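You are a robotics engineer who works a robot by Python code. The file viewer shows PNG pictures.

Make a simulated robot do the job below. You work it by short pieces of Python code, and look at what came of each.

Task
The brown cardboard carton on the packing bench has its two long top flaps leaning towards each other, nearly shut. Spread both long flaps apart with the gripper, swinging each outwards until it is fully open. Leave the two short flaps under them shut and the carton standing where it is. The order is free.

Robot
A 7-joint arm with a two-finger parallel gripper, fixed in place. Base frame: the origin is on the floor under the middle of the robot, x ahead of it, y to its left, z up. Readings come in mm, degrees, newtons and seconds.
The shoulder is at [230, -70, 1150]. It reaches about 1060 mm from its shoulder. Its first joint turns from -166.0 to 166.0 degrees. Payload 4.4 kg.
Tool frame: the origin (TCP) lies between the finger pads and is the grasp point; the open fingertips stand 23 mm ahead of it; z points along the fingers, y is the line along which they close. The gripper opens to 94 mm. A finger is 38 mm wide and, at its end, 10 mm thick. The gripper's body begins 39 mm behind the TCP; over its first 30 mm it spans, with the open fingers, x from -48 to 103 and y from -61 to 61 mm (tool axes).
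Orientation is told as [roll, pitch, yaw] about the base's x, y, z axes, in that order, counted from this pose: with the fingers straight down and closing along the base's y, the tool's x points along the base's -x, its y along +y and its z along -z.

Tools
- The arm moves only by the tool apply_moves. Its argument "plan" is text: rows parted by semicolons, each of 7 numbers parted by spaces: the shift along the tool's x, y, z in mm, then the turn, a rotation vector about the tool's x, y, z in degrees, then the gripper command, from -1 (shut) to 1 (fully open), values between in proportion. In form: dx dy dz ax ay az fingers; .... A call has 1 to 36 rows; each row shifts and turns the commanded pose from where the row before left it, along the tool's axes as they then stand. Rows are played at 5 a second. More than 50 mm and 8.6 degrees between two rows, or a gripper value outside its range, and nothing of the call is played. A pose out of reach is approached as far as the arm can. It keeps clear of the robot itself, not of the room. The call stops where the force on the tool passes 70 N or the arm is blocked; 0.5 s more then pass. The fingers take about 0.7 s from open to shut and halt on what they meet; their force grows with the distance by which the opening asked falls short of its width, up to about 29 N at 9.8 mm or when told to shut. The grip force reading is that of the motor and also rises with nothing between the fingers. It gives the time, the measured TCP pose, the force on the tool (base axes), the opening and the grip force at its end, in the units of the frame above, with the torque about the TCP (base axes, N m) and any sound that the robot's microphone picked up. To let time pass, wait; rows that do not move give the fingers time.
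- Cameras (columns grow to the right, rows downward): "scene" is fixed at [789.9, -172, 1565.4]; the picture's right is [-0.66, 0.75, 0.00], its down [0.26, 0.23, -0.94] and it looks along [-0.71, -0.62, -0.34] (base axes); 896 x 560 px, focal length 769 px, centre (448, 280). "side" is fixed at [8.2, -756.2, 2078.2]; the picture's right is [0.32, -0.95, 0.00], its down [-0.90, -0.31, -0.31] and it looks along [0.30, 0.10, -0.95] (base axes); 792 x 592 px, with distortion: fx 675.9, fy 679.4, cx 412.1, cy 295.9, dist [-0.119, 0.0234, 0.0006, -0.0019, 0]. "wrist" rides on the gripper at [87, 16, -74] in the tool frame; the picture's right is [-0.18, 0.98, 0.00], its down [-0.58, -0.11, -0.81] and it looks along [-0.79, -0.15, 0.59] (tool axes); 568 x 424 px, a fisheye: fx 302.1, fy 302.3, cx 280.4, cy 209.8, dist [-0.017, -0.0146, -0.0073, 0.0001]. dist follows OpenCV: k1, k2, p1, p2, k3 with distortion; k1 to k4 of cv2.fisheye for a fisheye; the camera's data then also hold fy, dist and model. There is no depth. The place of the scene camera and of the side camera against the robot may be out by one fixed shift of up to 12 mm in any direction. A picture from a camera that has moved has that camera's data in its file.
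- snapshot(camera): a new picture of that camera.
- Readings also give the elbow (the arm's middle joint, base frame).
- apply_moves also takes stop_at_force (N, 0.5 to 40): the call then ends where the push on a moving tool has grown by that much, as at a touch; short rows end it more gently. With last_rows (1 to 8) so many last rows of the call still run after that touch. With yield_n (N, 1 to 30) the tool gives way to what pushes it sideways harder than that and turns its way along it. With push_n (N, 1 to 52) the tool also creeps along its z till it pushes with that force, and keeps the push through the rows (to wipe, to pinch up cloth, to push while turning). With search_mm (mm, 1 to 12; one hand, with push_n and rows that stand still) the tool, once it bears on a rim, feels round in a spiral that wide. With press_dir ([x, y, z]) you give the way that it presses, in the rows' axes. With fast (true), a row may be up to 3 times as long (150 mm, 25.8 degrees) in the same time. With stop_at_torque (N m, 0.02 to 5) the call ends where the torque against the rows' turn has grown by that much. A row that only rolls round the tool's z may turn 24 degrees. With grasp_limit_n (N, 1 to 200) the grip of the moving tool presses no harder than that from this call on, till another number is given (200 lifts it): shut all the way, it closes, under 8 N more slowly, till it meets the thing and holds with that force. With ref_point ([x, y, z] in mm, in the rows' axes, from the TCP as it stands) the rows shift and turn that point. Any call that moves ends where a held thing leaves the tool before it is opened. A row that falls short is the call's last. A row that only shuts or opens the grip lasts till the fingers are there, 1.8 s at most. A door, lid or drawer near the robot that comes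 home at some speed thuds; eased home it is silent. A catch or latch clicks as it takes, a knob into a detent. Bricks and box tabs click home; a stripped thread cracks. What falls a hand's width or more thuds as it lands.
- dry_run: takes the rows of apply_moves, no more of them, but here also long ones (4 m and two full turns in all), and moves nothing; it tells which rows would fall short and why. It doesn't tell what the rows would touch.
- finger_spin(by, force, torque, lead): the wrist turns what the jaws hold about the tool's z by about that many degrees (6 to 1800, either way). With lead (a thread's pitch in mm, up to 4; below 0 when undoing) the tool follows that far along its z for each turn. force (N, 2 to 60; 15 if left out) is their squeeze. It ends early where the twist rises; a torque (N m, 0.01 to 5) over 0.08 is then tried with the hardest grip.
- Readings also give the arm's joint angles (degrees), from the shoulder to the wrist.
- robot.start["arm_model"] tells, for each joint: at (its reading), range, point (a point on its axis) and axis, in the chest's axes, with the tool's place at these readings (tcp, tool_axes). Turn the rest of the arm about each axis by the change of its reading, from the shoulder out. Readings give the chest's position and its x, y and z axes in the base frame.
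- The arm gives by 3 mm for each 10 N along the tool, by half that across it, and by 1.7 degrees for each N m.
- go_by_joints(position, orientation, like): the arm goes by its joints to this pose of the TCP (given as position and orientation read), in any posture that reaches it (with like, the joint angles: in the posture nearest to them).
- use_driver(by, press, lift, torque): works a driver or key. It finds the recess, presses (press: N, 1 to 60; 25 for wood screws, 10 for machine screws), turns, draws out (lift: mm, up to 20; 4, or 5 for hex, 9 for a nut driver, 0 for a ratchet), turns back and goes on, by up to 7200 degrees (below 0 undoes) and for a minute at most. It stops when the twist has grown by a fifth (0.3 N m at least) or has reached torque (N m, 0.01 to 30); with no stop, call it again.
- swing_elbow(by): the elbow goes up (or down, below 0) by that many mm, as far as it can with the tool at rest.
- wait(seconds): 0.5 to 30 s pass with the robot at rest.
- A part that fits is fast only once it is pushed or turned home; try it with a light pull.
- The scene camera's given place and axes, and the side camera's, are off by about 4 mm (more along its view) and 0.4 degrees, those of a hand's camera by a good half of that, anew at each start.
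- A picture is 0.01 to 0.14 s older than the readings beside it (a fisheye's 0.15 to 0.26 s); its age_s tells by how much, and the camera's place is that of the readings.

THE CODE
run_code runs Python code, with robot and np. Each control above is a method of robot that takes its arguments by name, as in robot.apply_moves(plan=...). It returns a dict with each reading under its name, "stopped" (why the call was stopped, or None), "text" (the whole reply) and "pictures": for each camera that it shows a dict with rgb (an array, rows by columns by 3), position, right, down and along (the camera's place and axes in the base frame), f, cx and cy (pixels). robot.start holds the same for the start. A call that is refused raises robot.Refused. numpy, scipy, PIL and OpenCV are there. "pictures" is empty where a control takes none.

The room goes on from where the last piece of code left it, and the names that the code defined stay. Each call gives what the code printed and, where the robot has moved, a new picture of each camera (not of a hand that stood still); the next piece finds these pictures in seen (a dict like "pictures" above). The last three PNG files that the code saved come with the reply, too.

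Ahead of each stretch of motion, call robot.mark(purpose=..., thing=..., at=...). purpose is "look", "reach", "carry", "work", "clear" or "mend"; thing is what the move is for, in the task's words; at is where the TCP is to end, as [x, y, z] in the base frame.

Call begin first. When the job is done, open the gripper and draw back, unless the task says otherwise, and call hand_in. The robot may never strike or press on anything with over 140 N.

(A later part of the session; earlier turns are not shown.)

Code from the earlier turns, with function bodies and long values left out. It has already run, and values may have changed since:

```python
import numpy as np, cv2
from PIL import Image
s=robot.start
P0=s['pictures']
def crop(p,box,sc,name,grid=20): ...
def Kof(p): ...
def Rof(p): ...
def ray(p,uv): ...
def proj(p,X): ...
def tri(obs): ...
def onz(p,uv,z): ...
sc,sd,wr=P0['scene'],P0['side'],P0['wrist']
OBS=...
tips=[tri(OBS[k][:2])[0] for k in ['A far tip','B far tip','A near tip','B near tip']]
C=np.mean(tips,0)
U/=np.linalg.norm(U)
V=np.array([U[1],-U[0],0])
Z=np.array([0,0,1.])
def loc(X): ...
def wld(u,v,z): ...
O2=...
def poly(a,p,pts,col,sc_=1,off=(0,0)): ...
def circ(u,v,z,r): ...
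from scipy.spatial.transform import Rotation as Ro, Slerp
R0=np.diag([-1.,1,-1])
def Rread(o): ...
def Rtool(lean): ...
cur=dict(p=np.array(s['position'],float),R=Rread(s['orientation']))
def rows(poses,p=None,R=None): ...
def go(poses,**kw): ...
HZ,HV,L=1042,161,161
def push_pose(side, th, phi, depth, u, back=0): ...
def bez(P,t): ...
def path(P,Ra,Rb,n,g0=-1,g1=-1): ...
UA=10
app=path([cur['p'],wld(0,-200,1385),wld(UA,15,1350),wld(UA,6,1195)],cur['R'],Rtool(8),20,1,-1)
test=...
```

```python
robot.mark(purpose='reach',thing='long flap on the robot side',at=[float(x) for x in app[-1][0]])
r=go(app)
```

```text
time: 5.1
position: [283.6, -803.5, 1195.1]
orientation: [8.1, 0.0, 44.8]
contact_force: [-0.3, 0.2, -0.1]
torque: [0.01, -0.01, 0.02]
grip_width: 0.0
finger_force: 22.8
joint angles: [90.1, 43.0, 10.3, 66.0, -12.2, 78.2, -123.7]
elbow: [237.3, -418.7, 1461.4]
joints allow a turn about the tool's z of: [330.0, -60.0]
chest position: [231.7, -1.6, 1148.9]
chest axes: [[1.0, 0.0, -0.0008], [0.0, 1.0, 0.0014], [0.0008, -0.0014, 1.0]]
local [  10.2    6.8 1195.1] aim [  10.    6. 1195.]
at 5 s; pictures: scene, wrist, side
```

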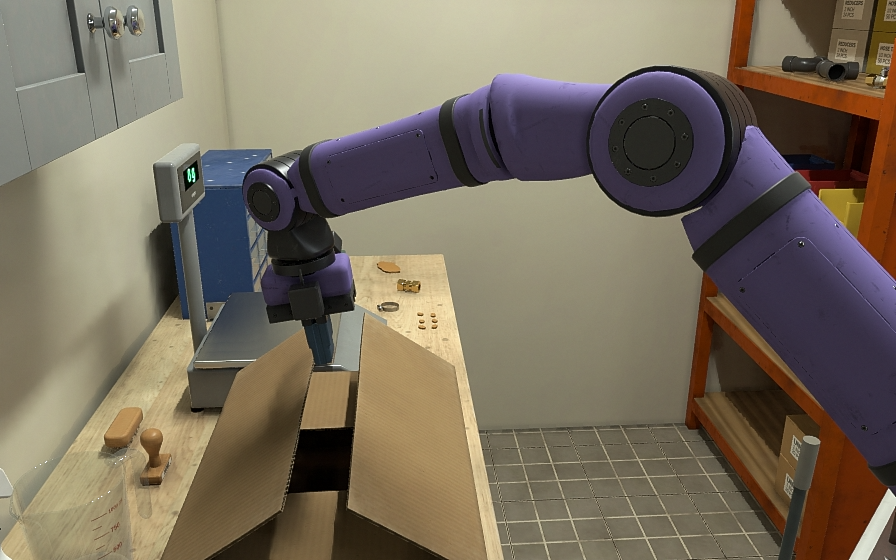

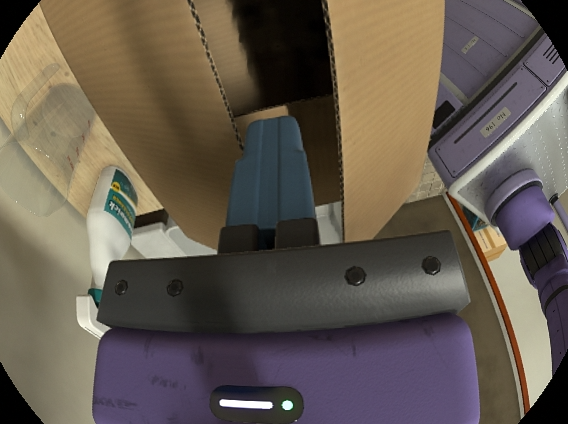

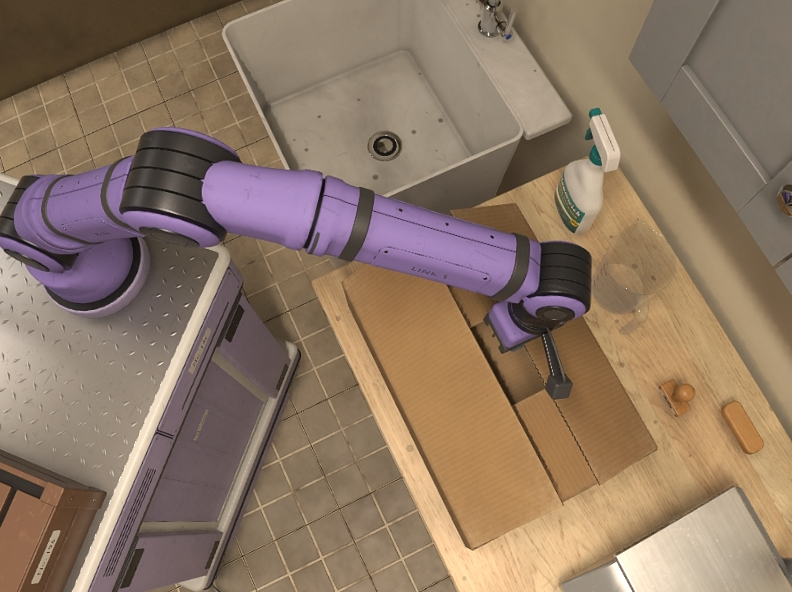

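```python
P1=dict(seen)
def flap(side,ang,dv=0,dz=0):
    v=side*(HV-L*np.cos(np.radians(ang)))+dv;z=HZ+L*np.sin(np.radians(ang))+dz
    c=[wld(-228,side*HV+dv,HZ+dz),wld(-228,v,z),wld(228,v,z),wld(228,side*HV+dv,HZ+dz),wld(-228,side*HV+dv,HZ+dz)]
    return np.concatenate([np.linspace(a,b,25) for a,b in zip(c[:-1],c[1:])])
def overlay(Pp,aA,aB,which=('scene','wrist','side')):
    for n,k in zip('abc',which):
        p=Pp[k];S=3 if k=='wrist' else 2
        a=cv2.resize(p['rgb'],None,fx=S,fy=S,interpolation=cv2.INTER_CUBIC)
        poly(a,p,flap(-1,aA),(0,255,0),S);poly(a,p,flap(1,aB),(0,255,0),S)
        f=[cur['p']+cur['R']@np.array(x) for x in ([19,10,23],[19,-10,23],[-19,-10,23],[-19,10,23],[19,10,23],[19,10,-39],[19,-10,-39],[19,-10,23])]
        poly(a,p,f,(255,0,0),S)
        Image.fromarray(a).save(n+'.png')
overlay(P1,34.6,34.6,('scene','wrist'))
w=P1['wrist']
for uv in [(191,2),(215,72),(240,142),(325,2),(336,100),(342,200)]: print(uv,loc(onz(w,uv,1133)))
crop(w,(60,150,180,350),6,'c.png')
```

```text
(191, 2) [ -55.3   25.9 1133. ]
(215, 72) [ -16.2   26.4 1133. ]
(240, 142) [  31.5   26.9 1133. ]
(325, 2) [ -40.   -31.9 1133. ]
(336, 100) [  17.6  -31.6 1133. ]
(342, 200) [ 108.8  -31.3 1133. ]
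at 5 s; pictures: a.png, b.png, c.png
```

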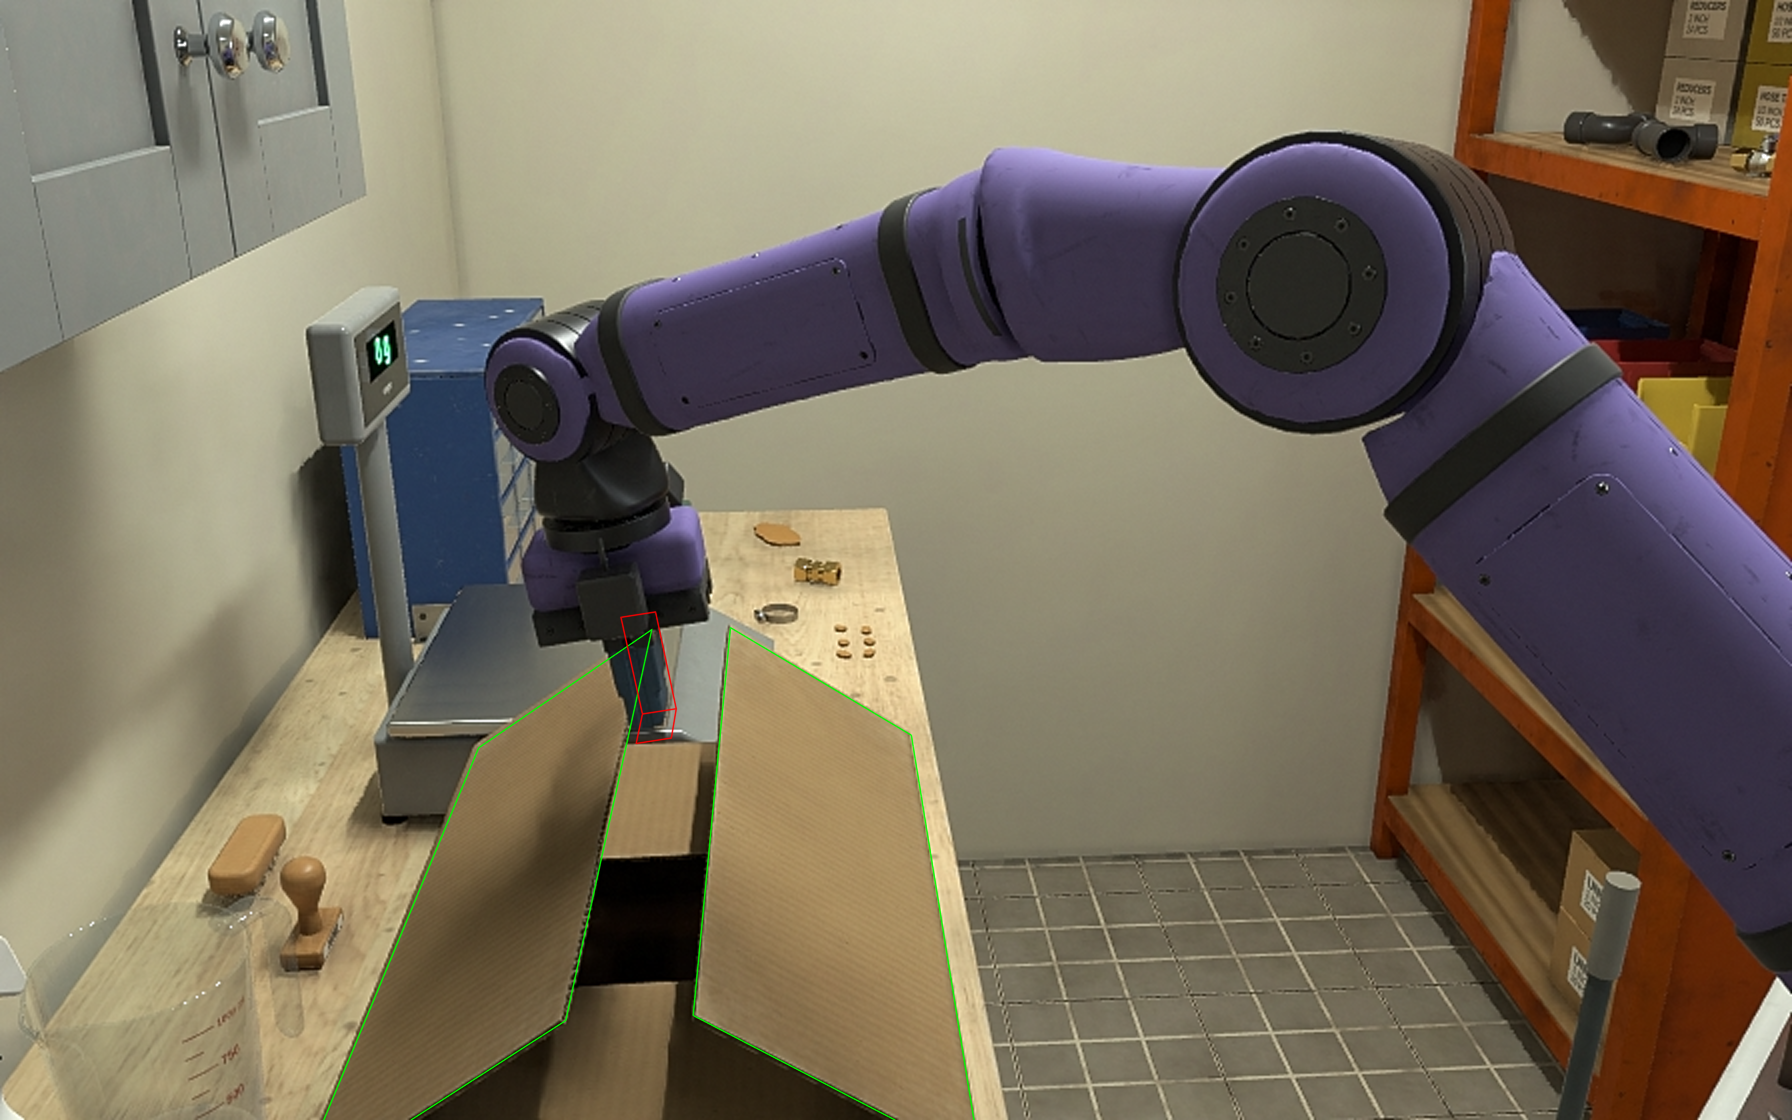

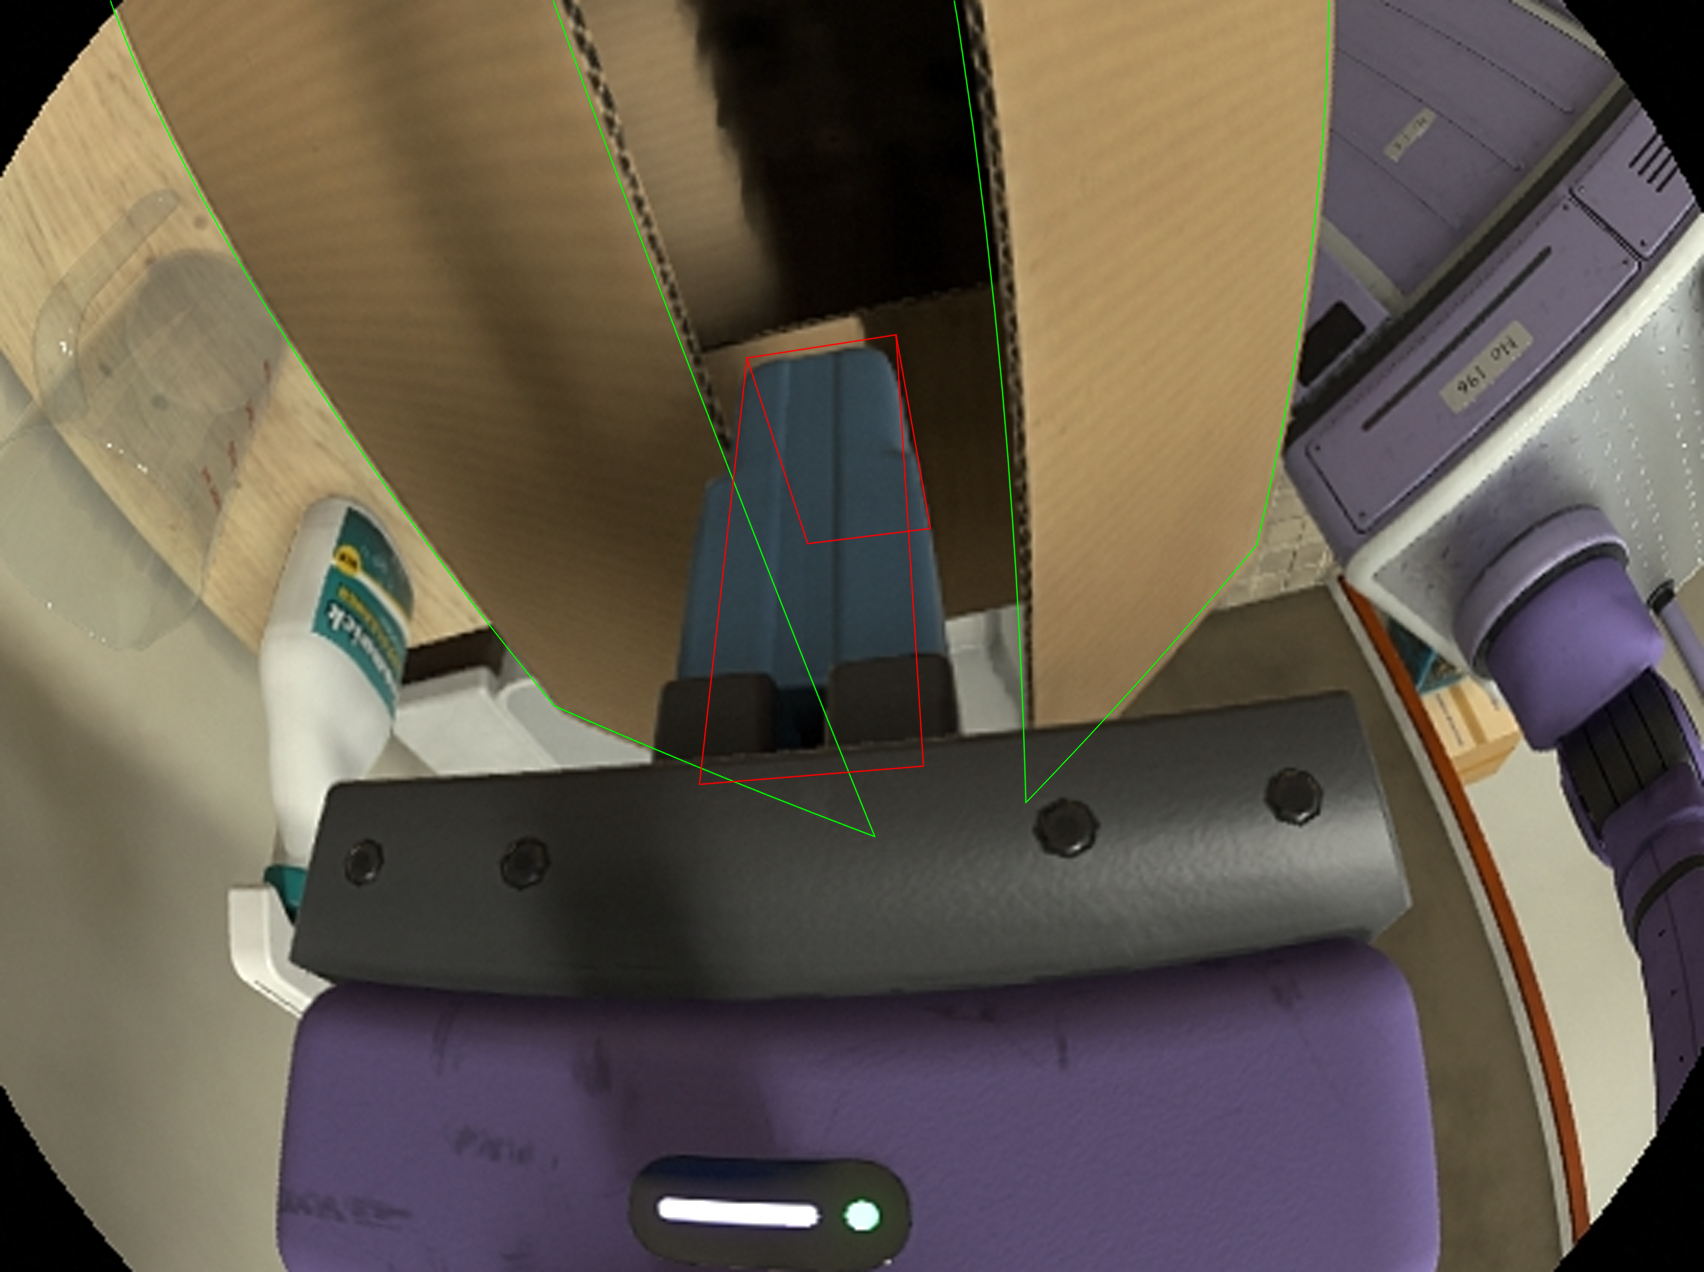

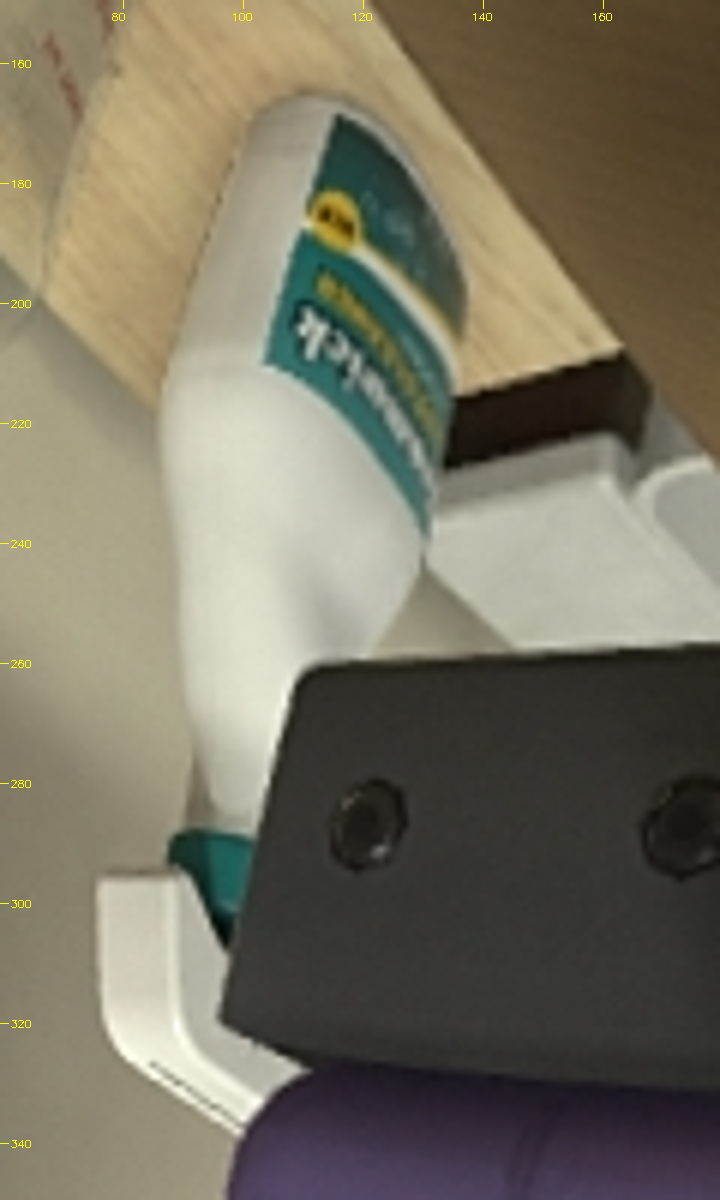

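```python
OFF=-3*V-2*Z
def pp(*a,**k):
    p,R,g=push_pose(*a,**k); return p+OFF,R,g
RA=Rtool(8)
ins=[(wld(UA,v,z),RA,-1) for v,z in ((5,1185),(2,1166),(-1,1146),(-4,1128),(-8,1116),(-14,1111))]+[pp(-1,34.6,82,42,UA,back=1)]
dA=lambda th: np.interp(th,[35,50,70,90],[42,38,34,32])
arc=[pp(-1,th,82,dA(th),UA) for th in (36.5,39,42,45,48,52,56,60,64)]
robot.mark(purpose='reach',thing='long flap on the robot side',at=[float(x) for x in ins[-2][0]])
r=go(ins[:-1])
robot.mark(purpose='work',thing='long flap on the robot side',at=[float(x) for x in arc[-1][0]])
if r['stopped'] is None and np.linalg.norm(r['contact_force'])<2: r=go(ins[-1:]+arc)
overlay(r['pictures'],64,34.6,('scene','side'))
```

```text
time: 6.7
position: [269.4, -788.3, 1111.9]
orientation: [8.1, 0.0, 44.8]
contact_force: [0.9, -1.0, -0.9]
torque: [0.02, 0.0, 0.01]
grip_width: 0.0
finger_force: 22.0
joint angles: [91.2, 44.4, 9.5, 75.4, -12.8, 67.3, -123.2]
elbow: [229.1, -426.0, 1454.0]
joints allow a turn about the tool's z of: [340.0, -70.0]
chest position: [231.7, -1.6, 1148.9]
chest axes: [[1.0, 0.0, -0.0008], [0.0, 1.0, 0.0014], [0.0008, -0.0014, 1.0]]
local [  10.9  -14.  1111.9] aim [  10.  -14. 1111.]
time: 9.1
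position: [217.7, -739.3, 1170.7]
orientation: [8.2, 0.2, 45.2]
contact_force: [-0.5, 0.4, -0.1]
torque: [-0.01, -0.03, 0.02]
grip_width: 0.0
finger_force: 22.6
joint angles: [96.9, 35.4, 11.2, 83.6, -12.9, 67.9, -127.1]
elbow: [204.9, -373.6, 1504.7]
joints allow a turn about the tool's z of: [350.0, -70.0]
chest position: [231.7, -1.5, 1148.9]
chest axes: [[1.0, 0.0, -0.0008], [0.0, 1.0, 0.0013], [0.0008, -0.0013, 1.0]]
local [   8.8  -85.2 1170.7] aim [  10.   -83.2 1171. ]
Traceback (most recent call last):
  File "code9", line 13, in <module>
    overlay(r['pictures'],64,34.6,('scene','side'))
    ~~~~~~~^^^^^^^^^^^^^^^^^^^^^^^^^^^^^^^^^^^^^^^^
  File "code8", line 9, in overlay
    p=Pp[k];S=3 if k=='wrist' else 2
      ~~^^^
KeyError: 'scene'
at 9 s; pictures: scene, wrist, side
```

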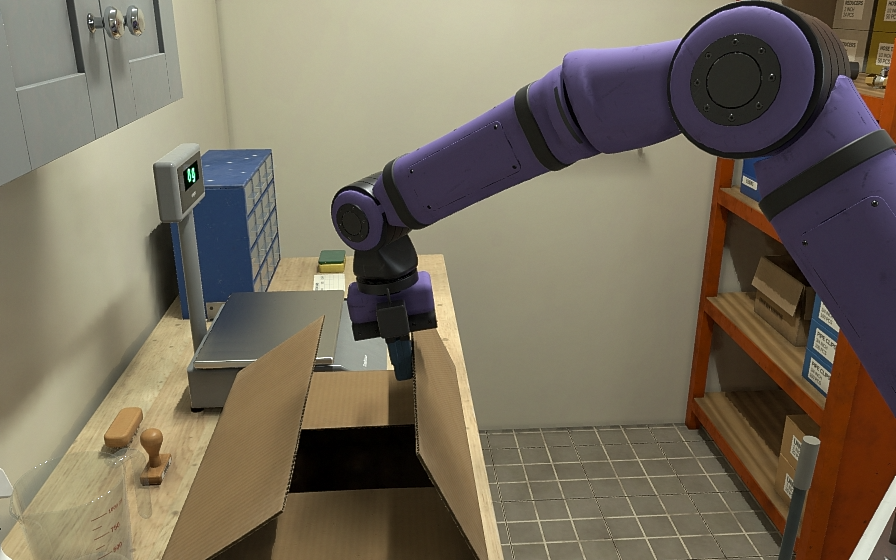

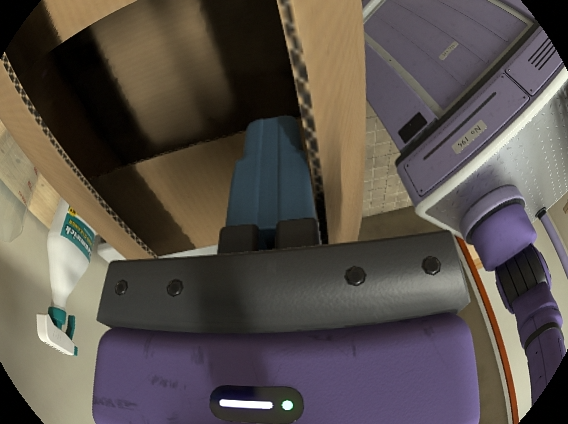

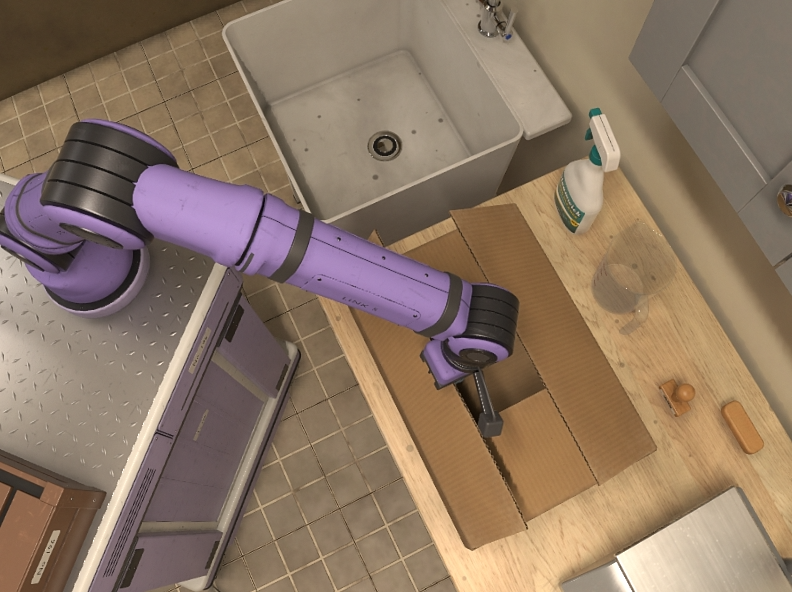

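```python
P2=dict(seen)
arc=[pp(-1,th,82,dA(th),UA) for th in (66,70,75,80,85,90,95,100,105,109,112)]
robot.mark(purpose='work',thing='long flap on the robot side',at=[float(x) for x in arc[-1][0]])
r=go(arc)
def snaps(): return {k:robot.snapshot(camera=k)['pictures'][k] for k in ('scene','wrist','side')}
P3=snaps()
overlay(P3,112,34.6,('scene','side'))
```

```text
time: 11.7
position: [138.3, -659.1, 1181.5]
orientation: [7.6, -0.5, 44.7]
contact_force: [0.2, -0.9, -0.9]
torque: [0.0, -0.01, -0.02]
grip_width: 0.0
finger_force: 22.5
joint angles: [104.7, 26.3, 10.0, 97.6, -11.3, 62.1, -134.5]
elbow: [172.5, -309.4, 1549.0]
joints allow a turn about the tool's z of: [360.0, -80.0]
chest position: [231.6, -1.4, 1148.9]
chest axes: [[1.0, 0.0, -0.0007], [0.0, 1.0, 0.0012], [0.0007, -0.0012, 1.0]]
local [   9.2 -198.  1181.5] aim [  10.  -197.2 1180.7]
at 12 s; pictures: scene, wrist, side, a.png, b.png
```

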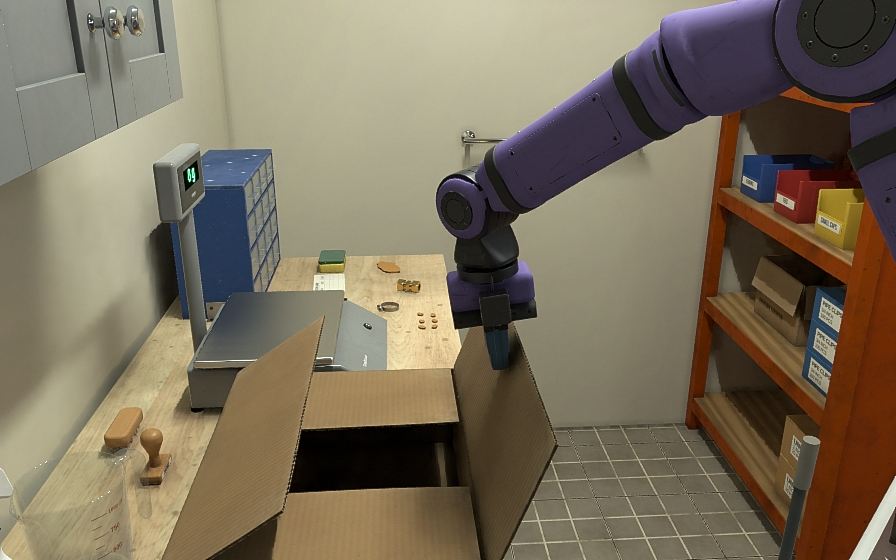

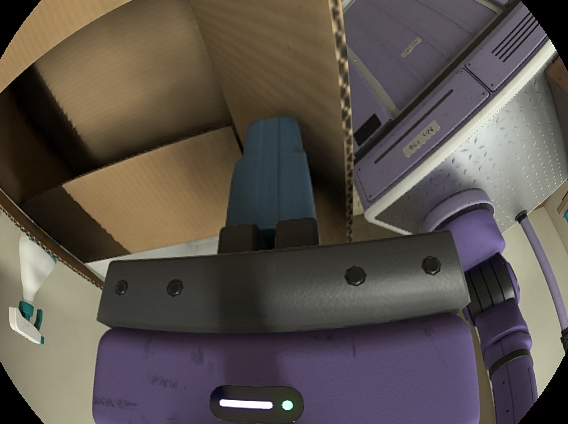

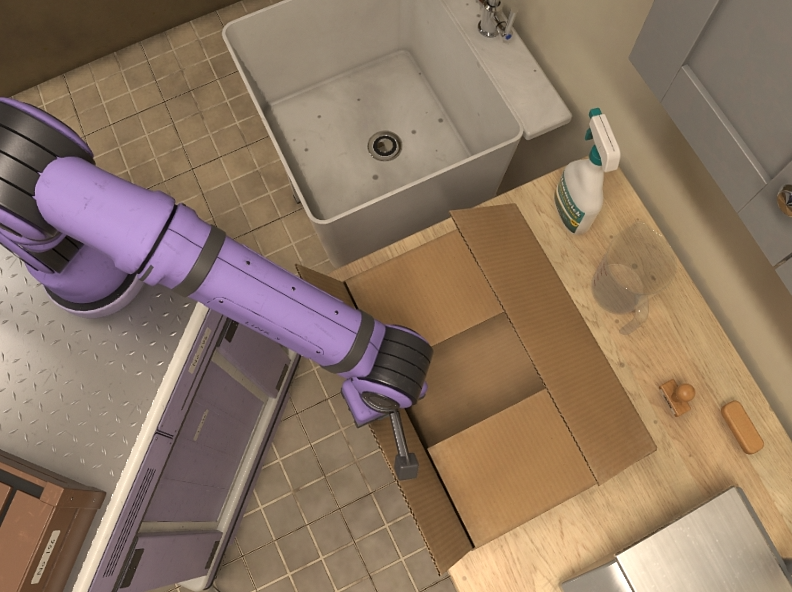

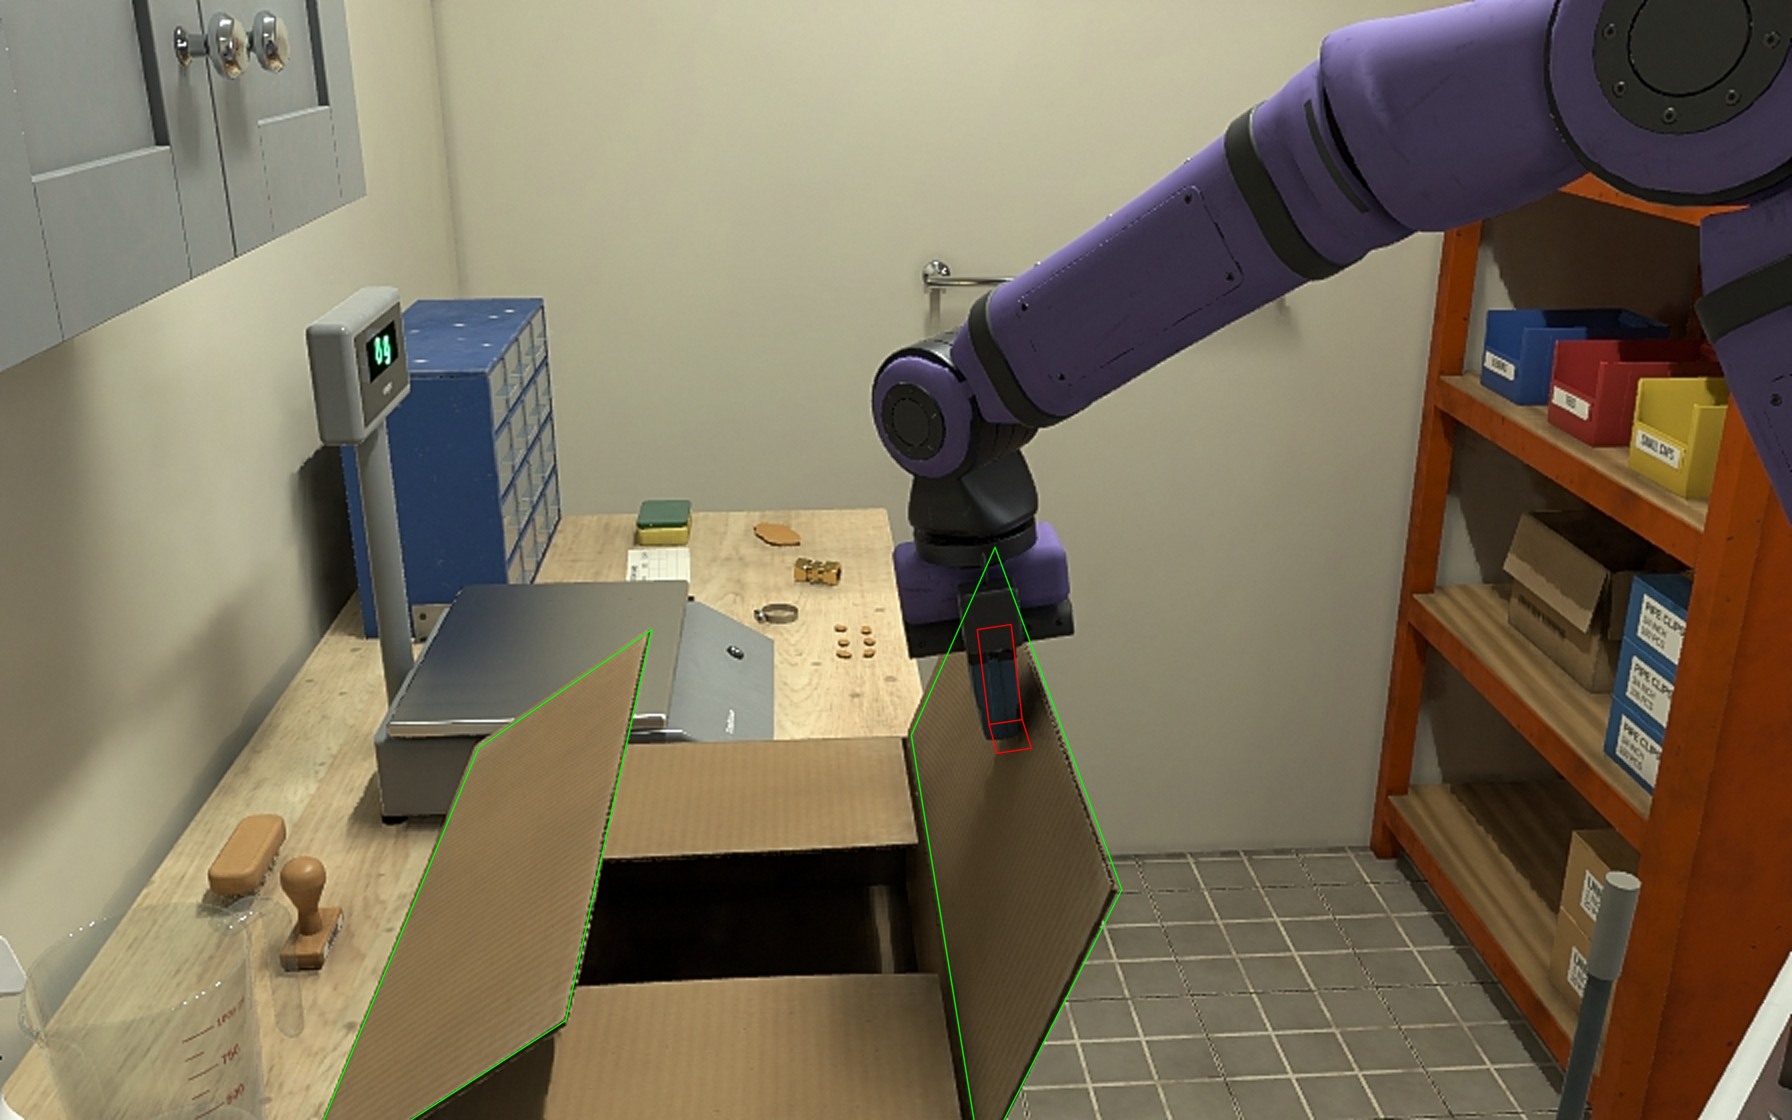

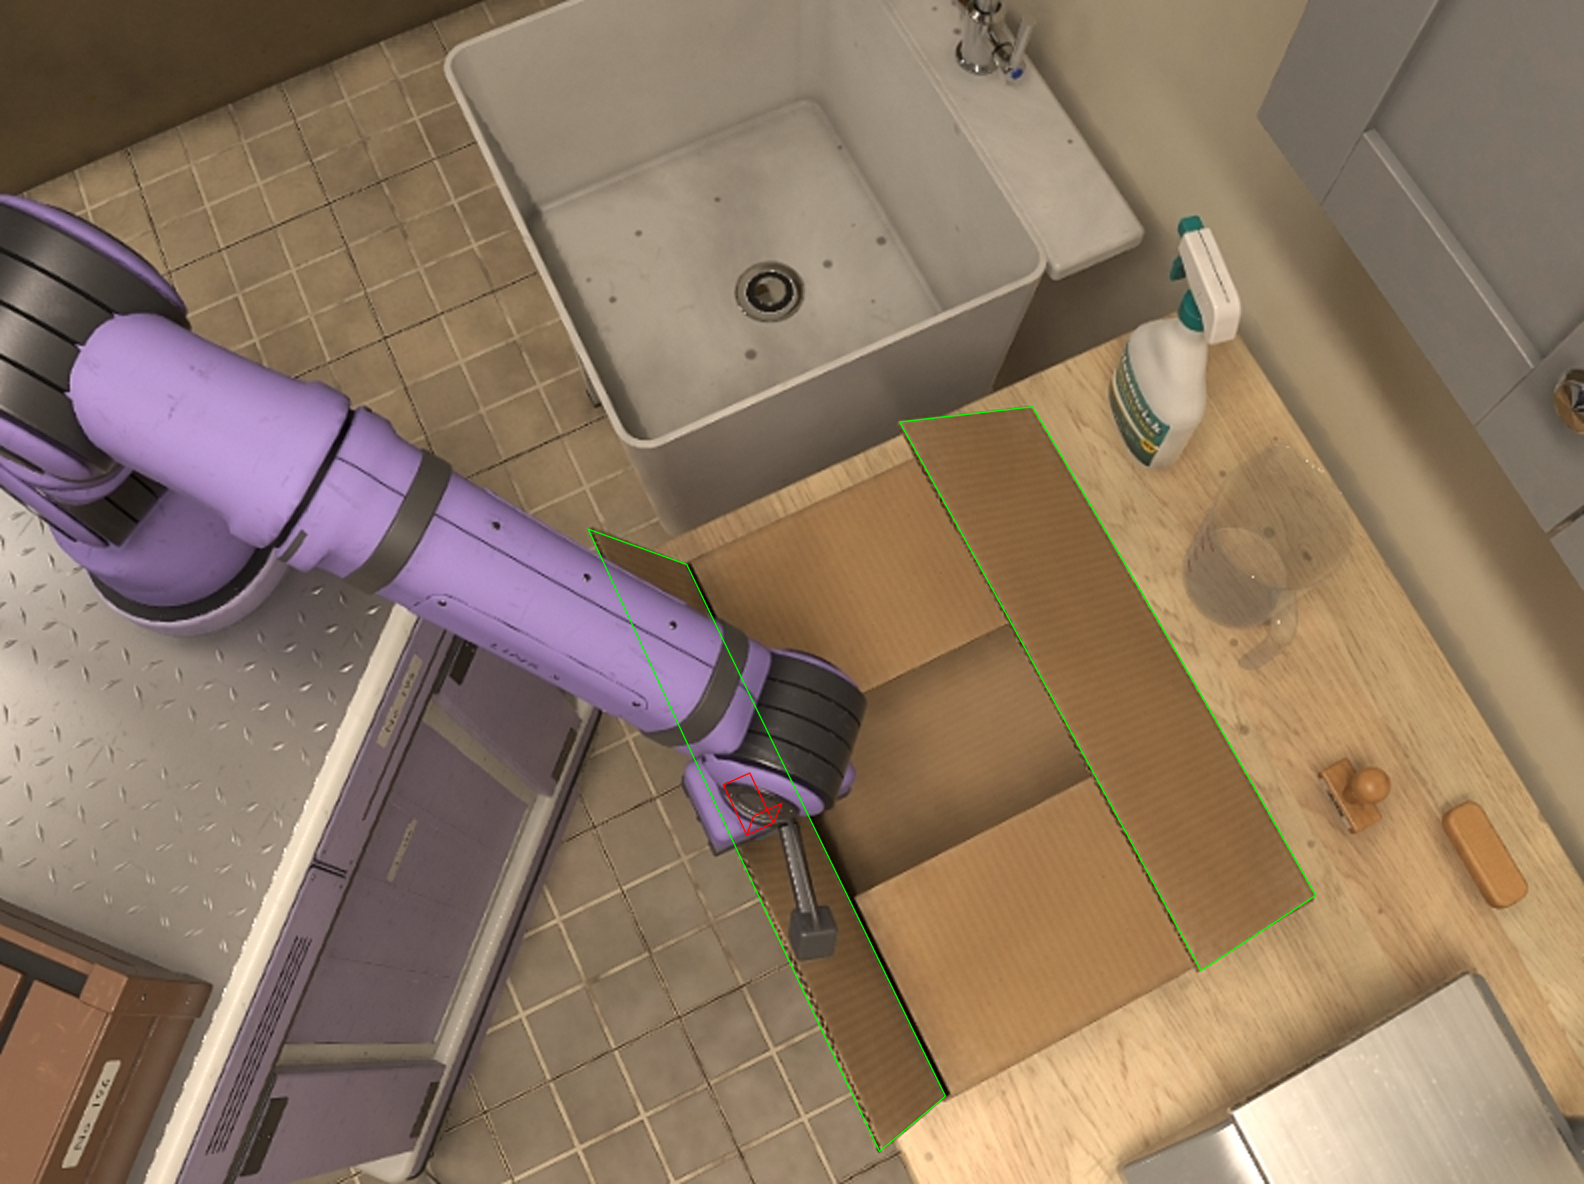

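```python
def shift(p0,p1,uv,h=12,m=25):
    g0=cv2.cvtColor(p0['rgb'],cv2.COLOR_RGB2GRAY);g1=cv2.cvtColor(p1['rgb'],cv2.COLOR_RGB2GRAY)
    x,y=map(int,uv);t=g0[y-h:y+h+1,x-h:x+h+1];w=g1[y-h-m:y+h+m+1,x-h-m:x+h+m+1]
    c=cv2.matchTemplate(w,t,cv2.TM_CCOEFF_NORMED);_,mx,_,l=cv2.minMaxLoc(c);return (l[0]-m,l[1]-m,round(mx,2))
def carton_shift(Pp): return [shift(P0['side'],Pp['side'],uv) for uv in ((515,203),(657,448))]+[shift(P0['scene'],Pp['scene'],(238,371))]
arc=[pp(-1,th,82,32,UA) for th in np.arange(114,131,2.)]
robot.mark(purpose='work',thing='long flap on the robot side',at=[float(x) for x in arc[-1][0]])
r=go(arc,stop_at_force=2.5)
P4=snaps();print(carton_shift(P4))
overlay(P4,130,34.6,('scene',))
```

```text
time: 14.0
position: [117.7, -637.1, 1157.9]
orientation: [8.2, 0.1, 45.3]
contact_force: [0.2, -1.2, 0.7]
torque: [-0.01, 0.03, 0.0]
grip_width: 0.0
finger_force: 22.9
joint angles: [106.3, 25.5, 9.0, 102.4, -12.4, 57.9, -136.1]
elbow: [171.3, -299.9, 1553.9]
joints allow a turn about the tool's z of: [360.0, -80.0]
chest position: [231.6, -1.3, 1149.0]
chest axes: [[1.0, 0.0, -0.0007], [0.0, 1.0, 0.0011], [0.0007, -0.0011, 1.0]]
local [  10.2 -228.2 1157.9] aim [  10.  -231.8 1159.9]
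[(0, 0, 0.99), (0, 0, 0.97), (1, 0, 0.99)]
at 14 s; pictures: scene, wrist, side, a.png
```

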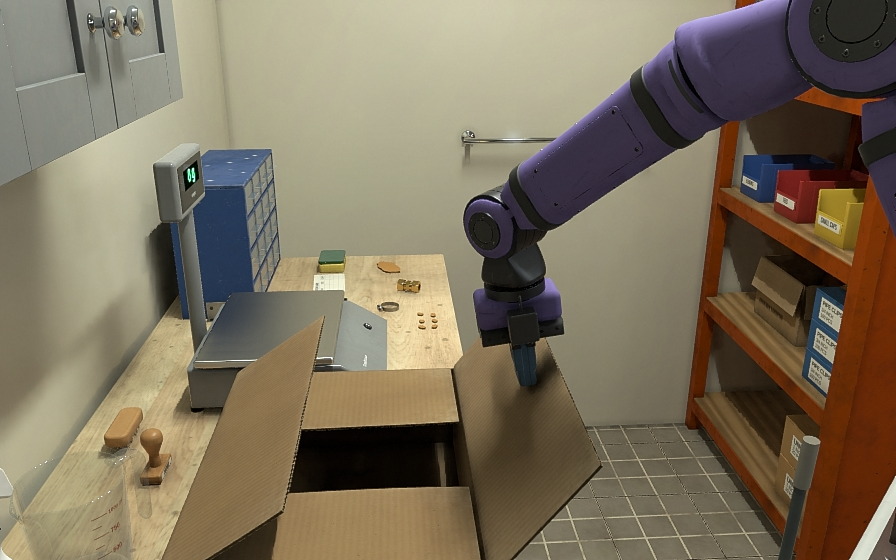

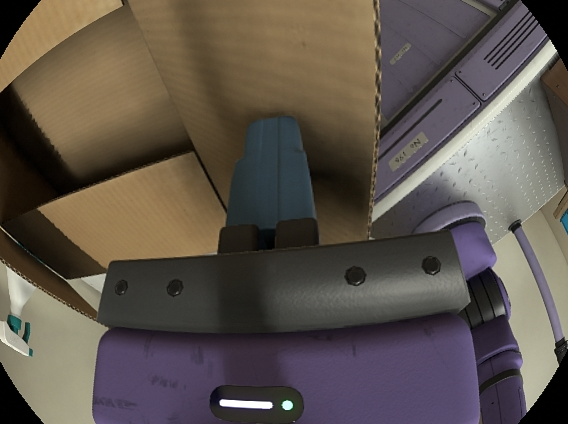

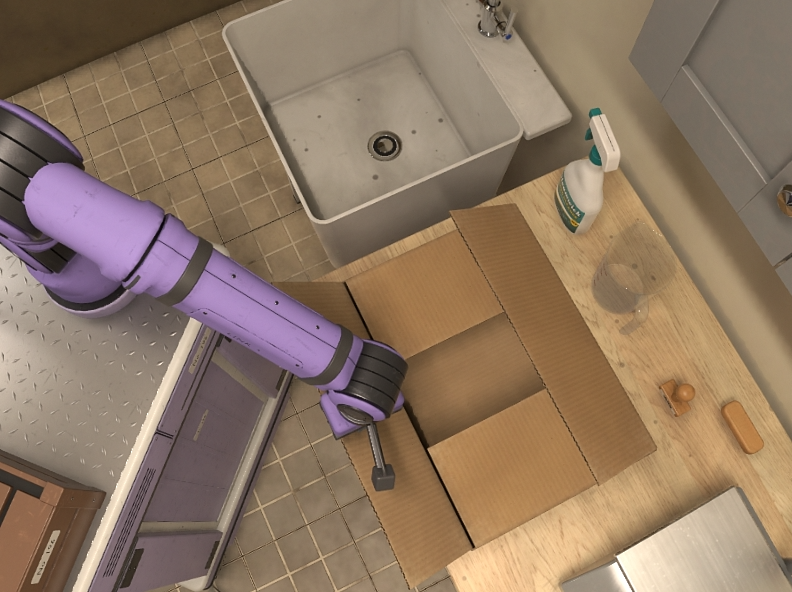

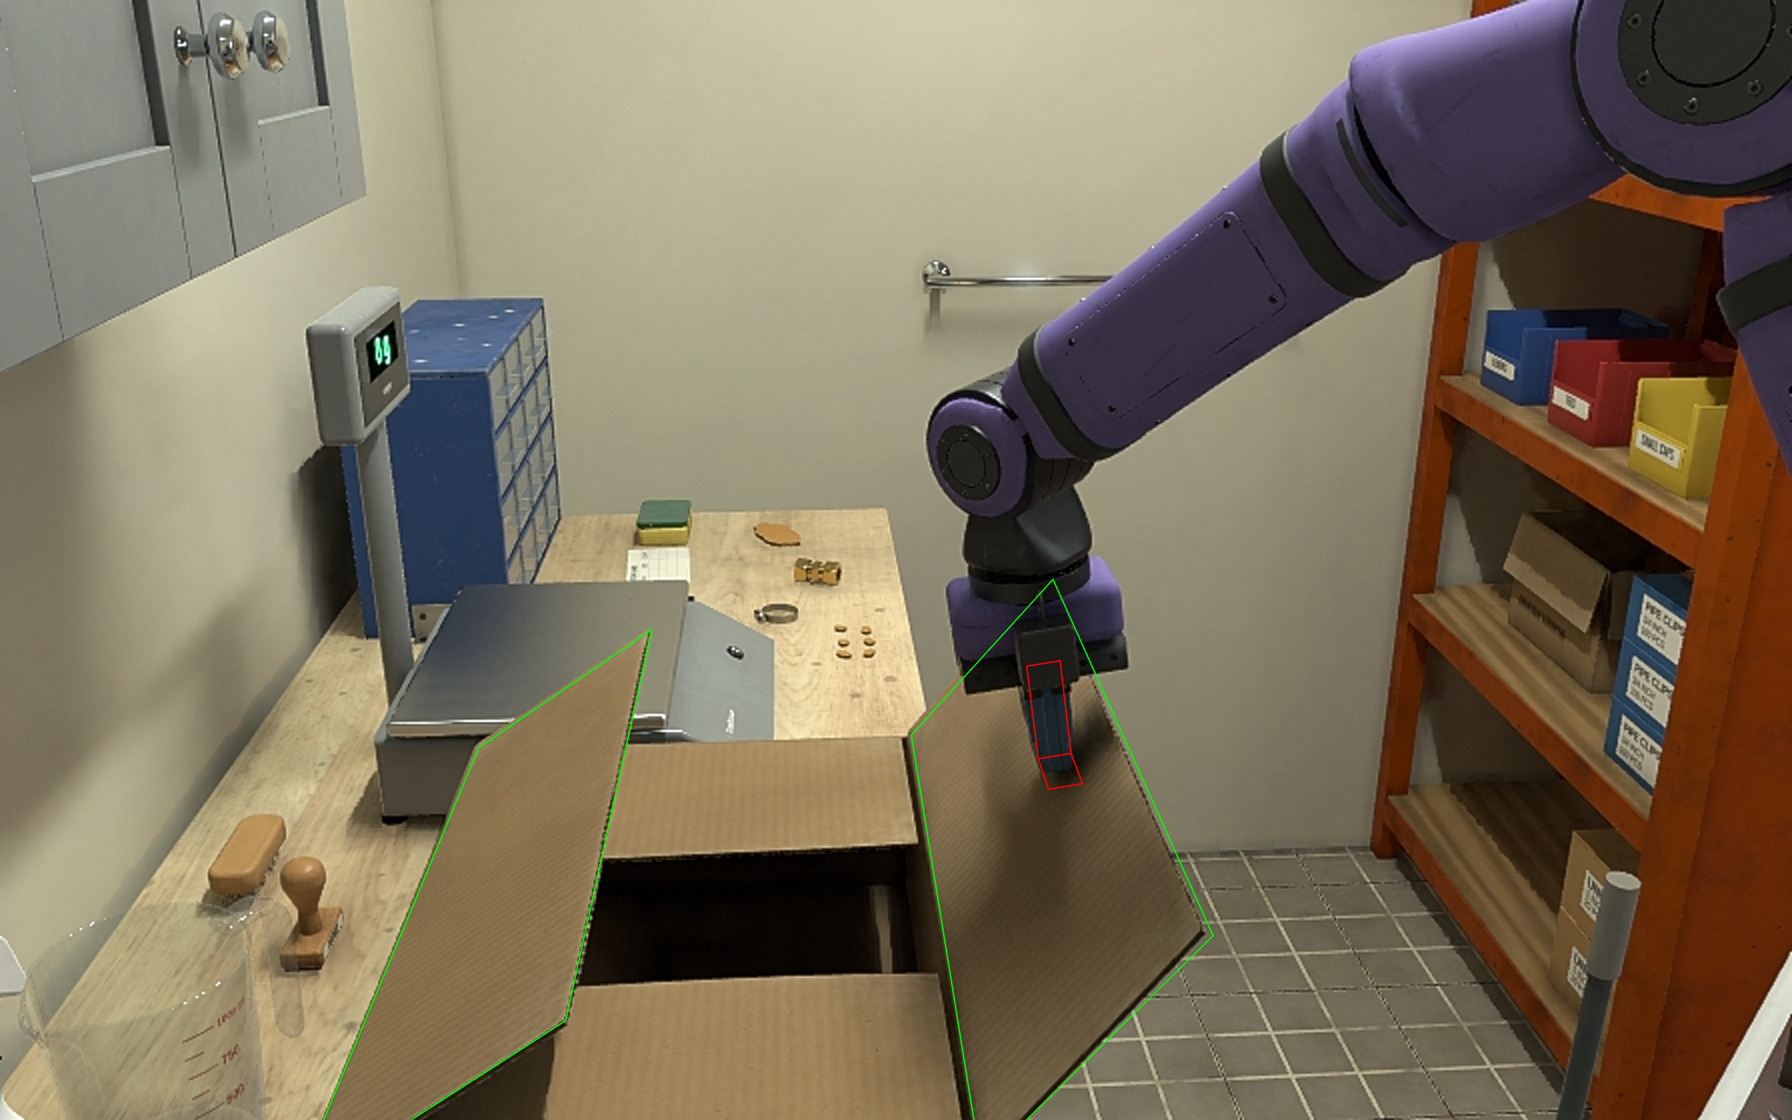

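```python
robot.mark(purpose='work',thing='long flap on the robot side',at=[float(x) for x in pp(-1,148,82,32,UA)[0]])
arc=[pp(-1,th,82,32,UA) for th in np.arange(132,149,2.)]
r=go(arc,stop_at_force=2.5)
P5=snaps();print(carton_shift(P5))
overlay(P5,148,34.6,('scene',))
```

```text
time: 16.2
position: [94.8, -613.7, 1129.4]
orientation: [7.9, 0.1, 44.6]
contact_force: [-0.8, -0.4, -0.3]
torque: [-0.02, 0.01, -0.02]
grip_width: 0.0
finger_force: 22.5
joint angles: [108.3, 25.6, 8.0, 107.0, -12.5, 52.7, -137.6]
elbow: [159.3, -296.7, 1552.5]
joints allow a turn about the tool's z of: [360.0, -80.0]
chest position: [231.5, -1.3, 1149.0]
chest axes: [[1.0, 0.0, -0.0006], [0.0, 1.0, 0.0011], [0.0006, -0.0011, 1.0]]
local [  10.5 -260.9 1129.4] aim [  10.  -258.3 1129.5]
[(0, 0, 0.98), (0, 0, 0.97), (1, 0, 0.99)]
at 16 s; pictures: scene, wrist, side, a.png
```

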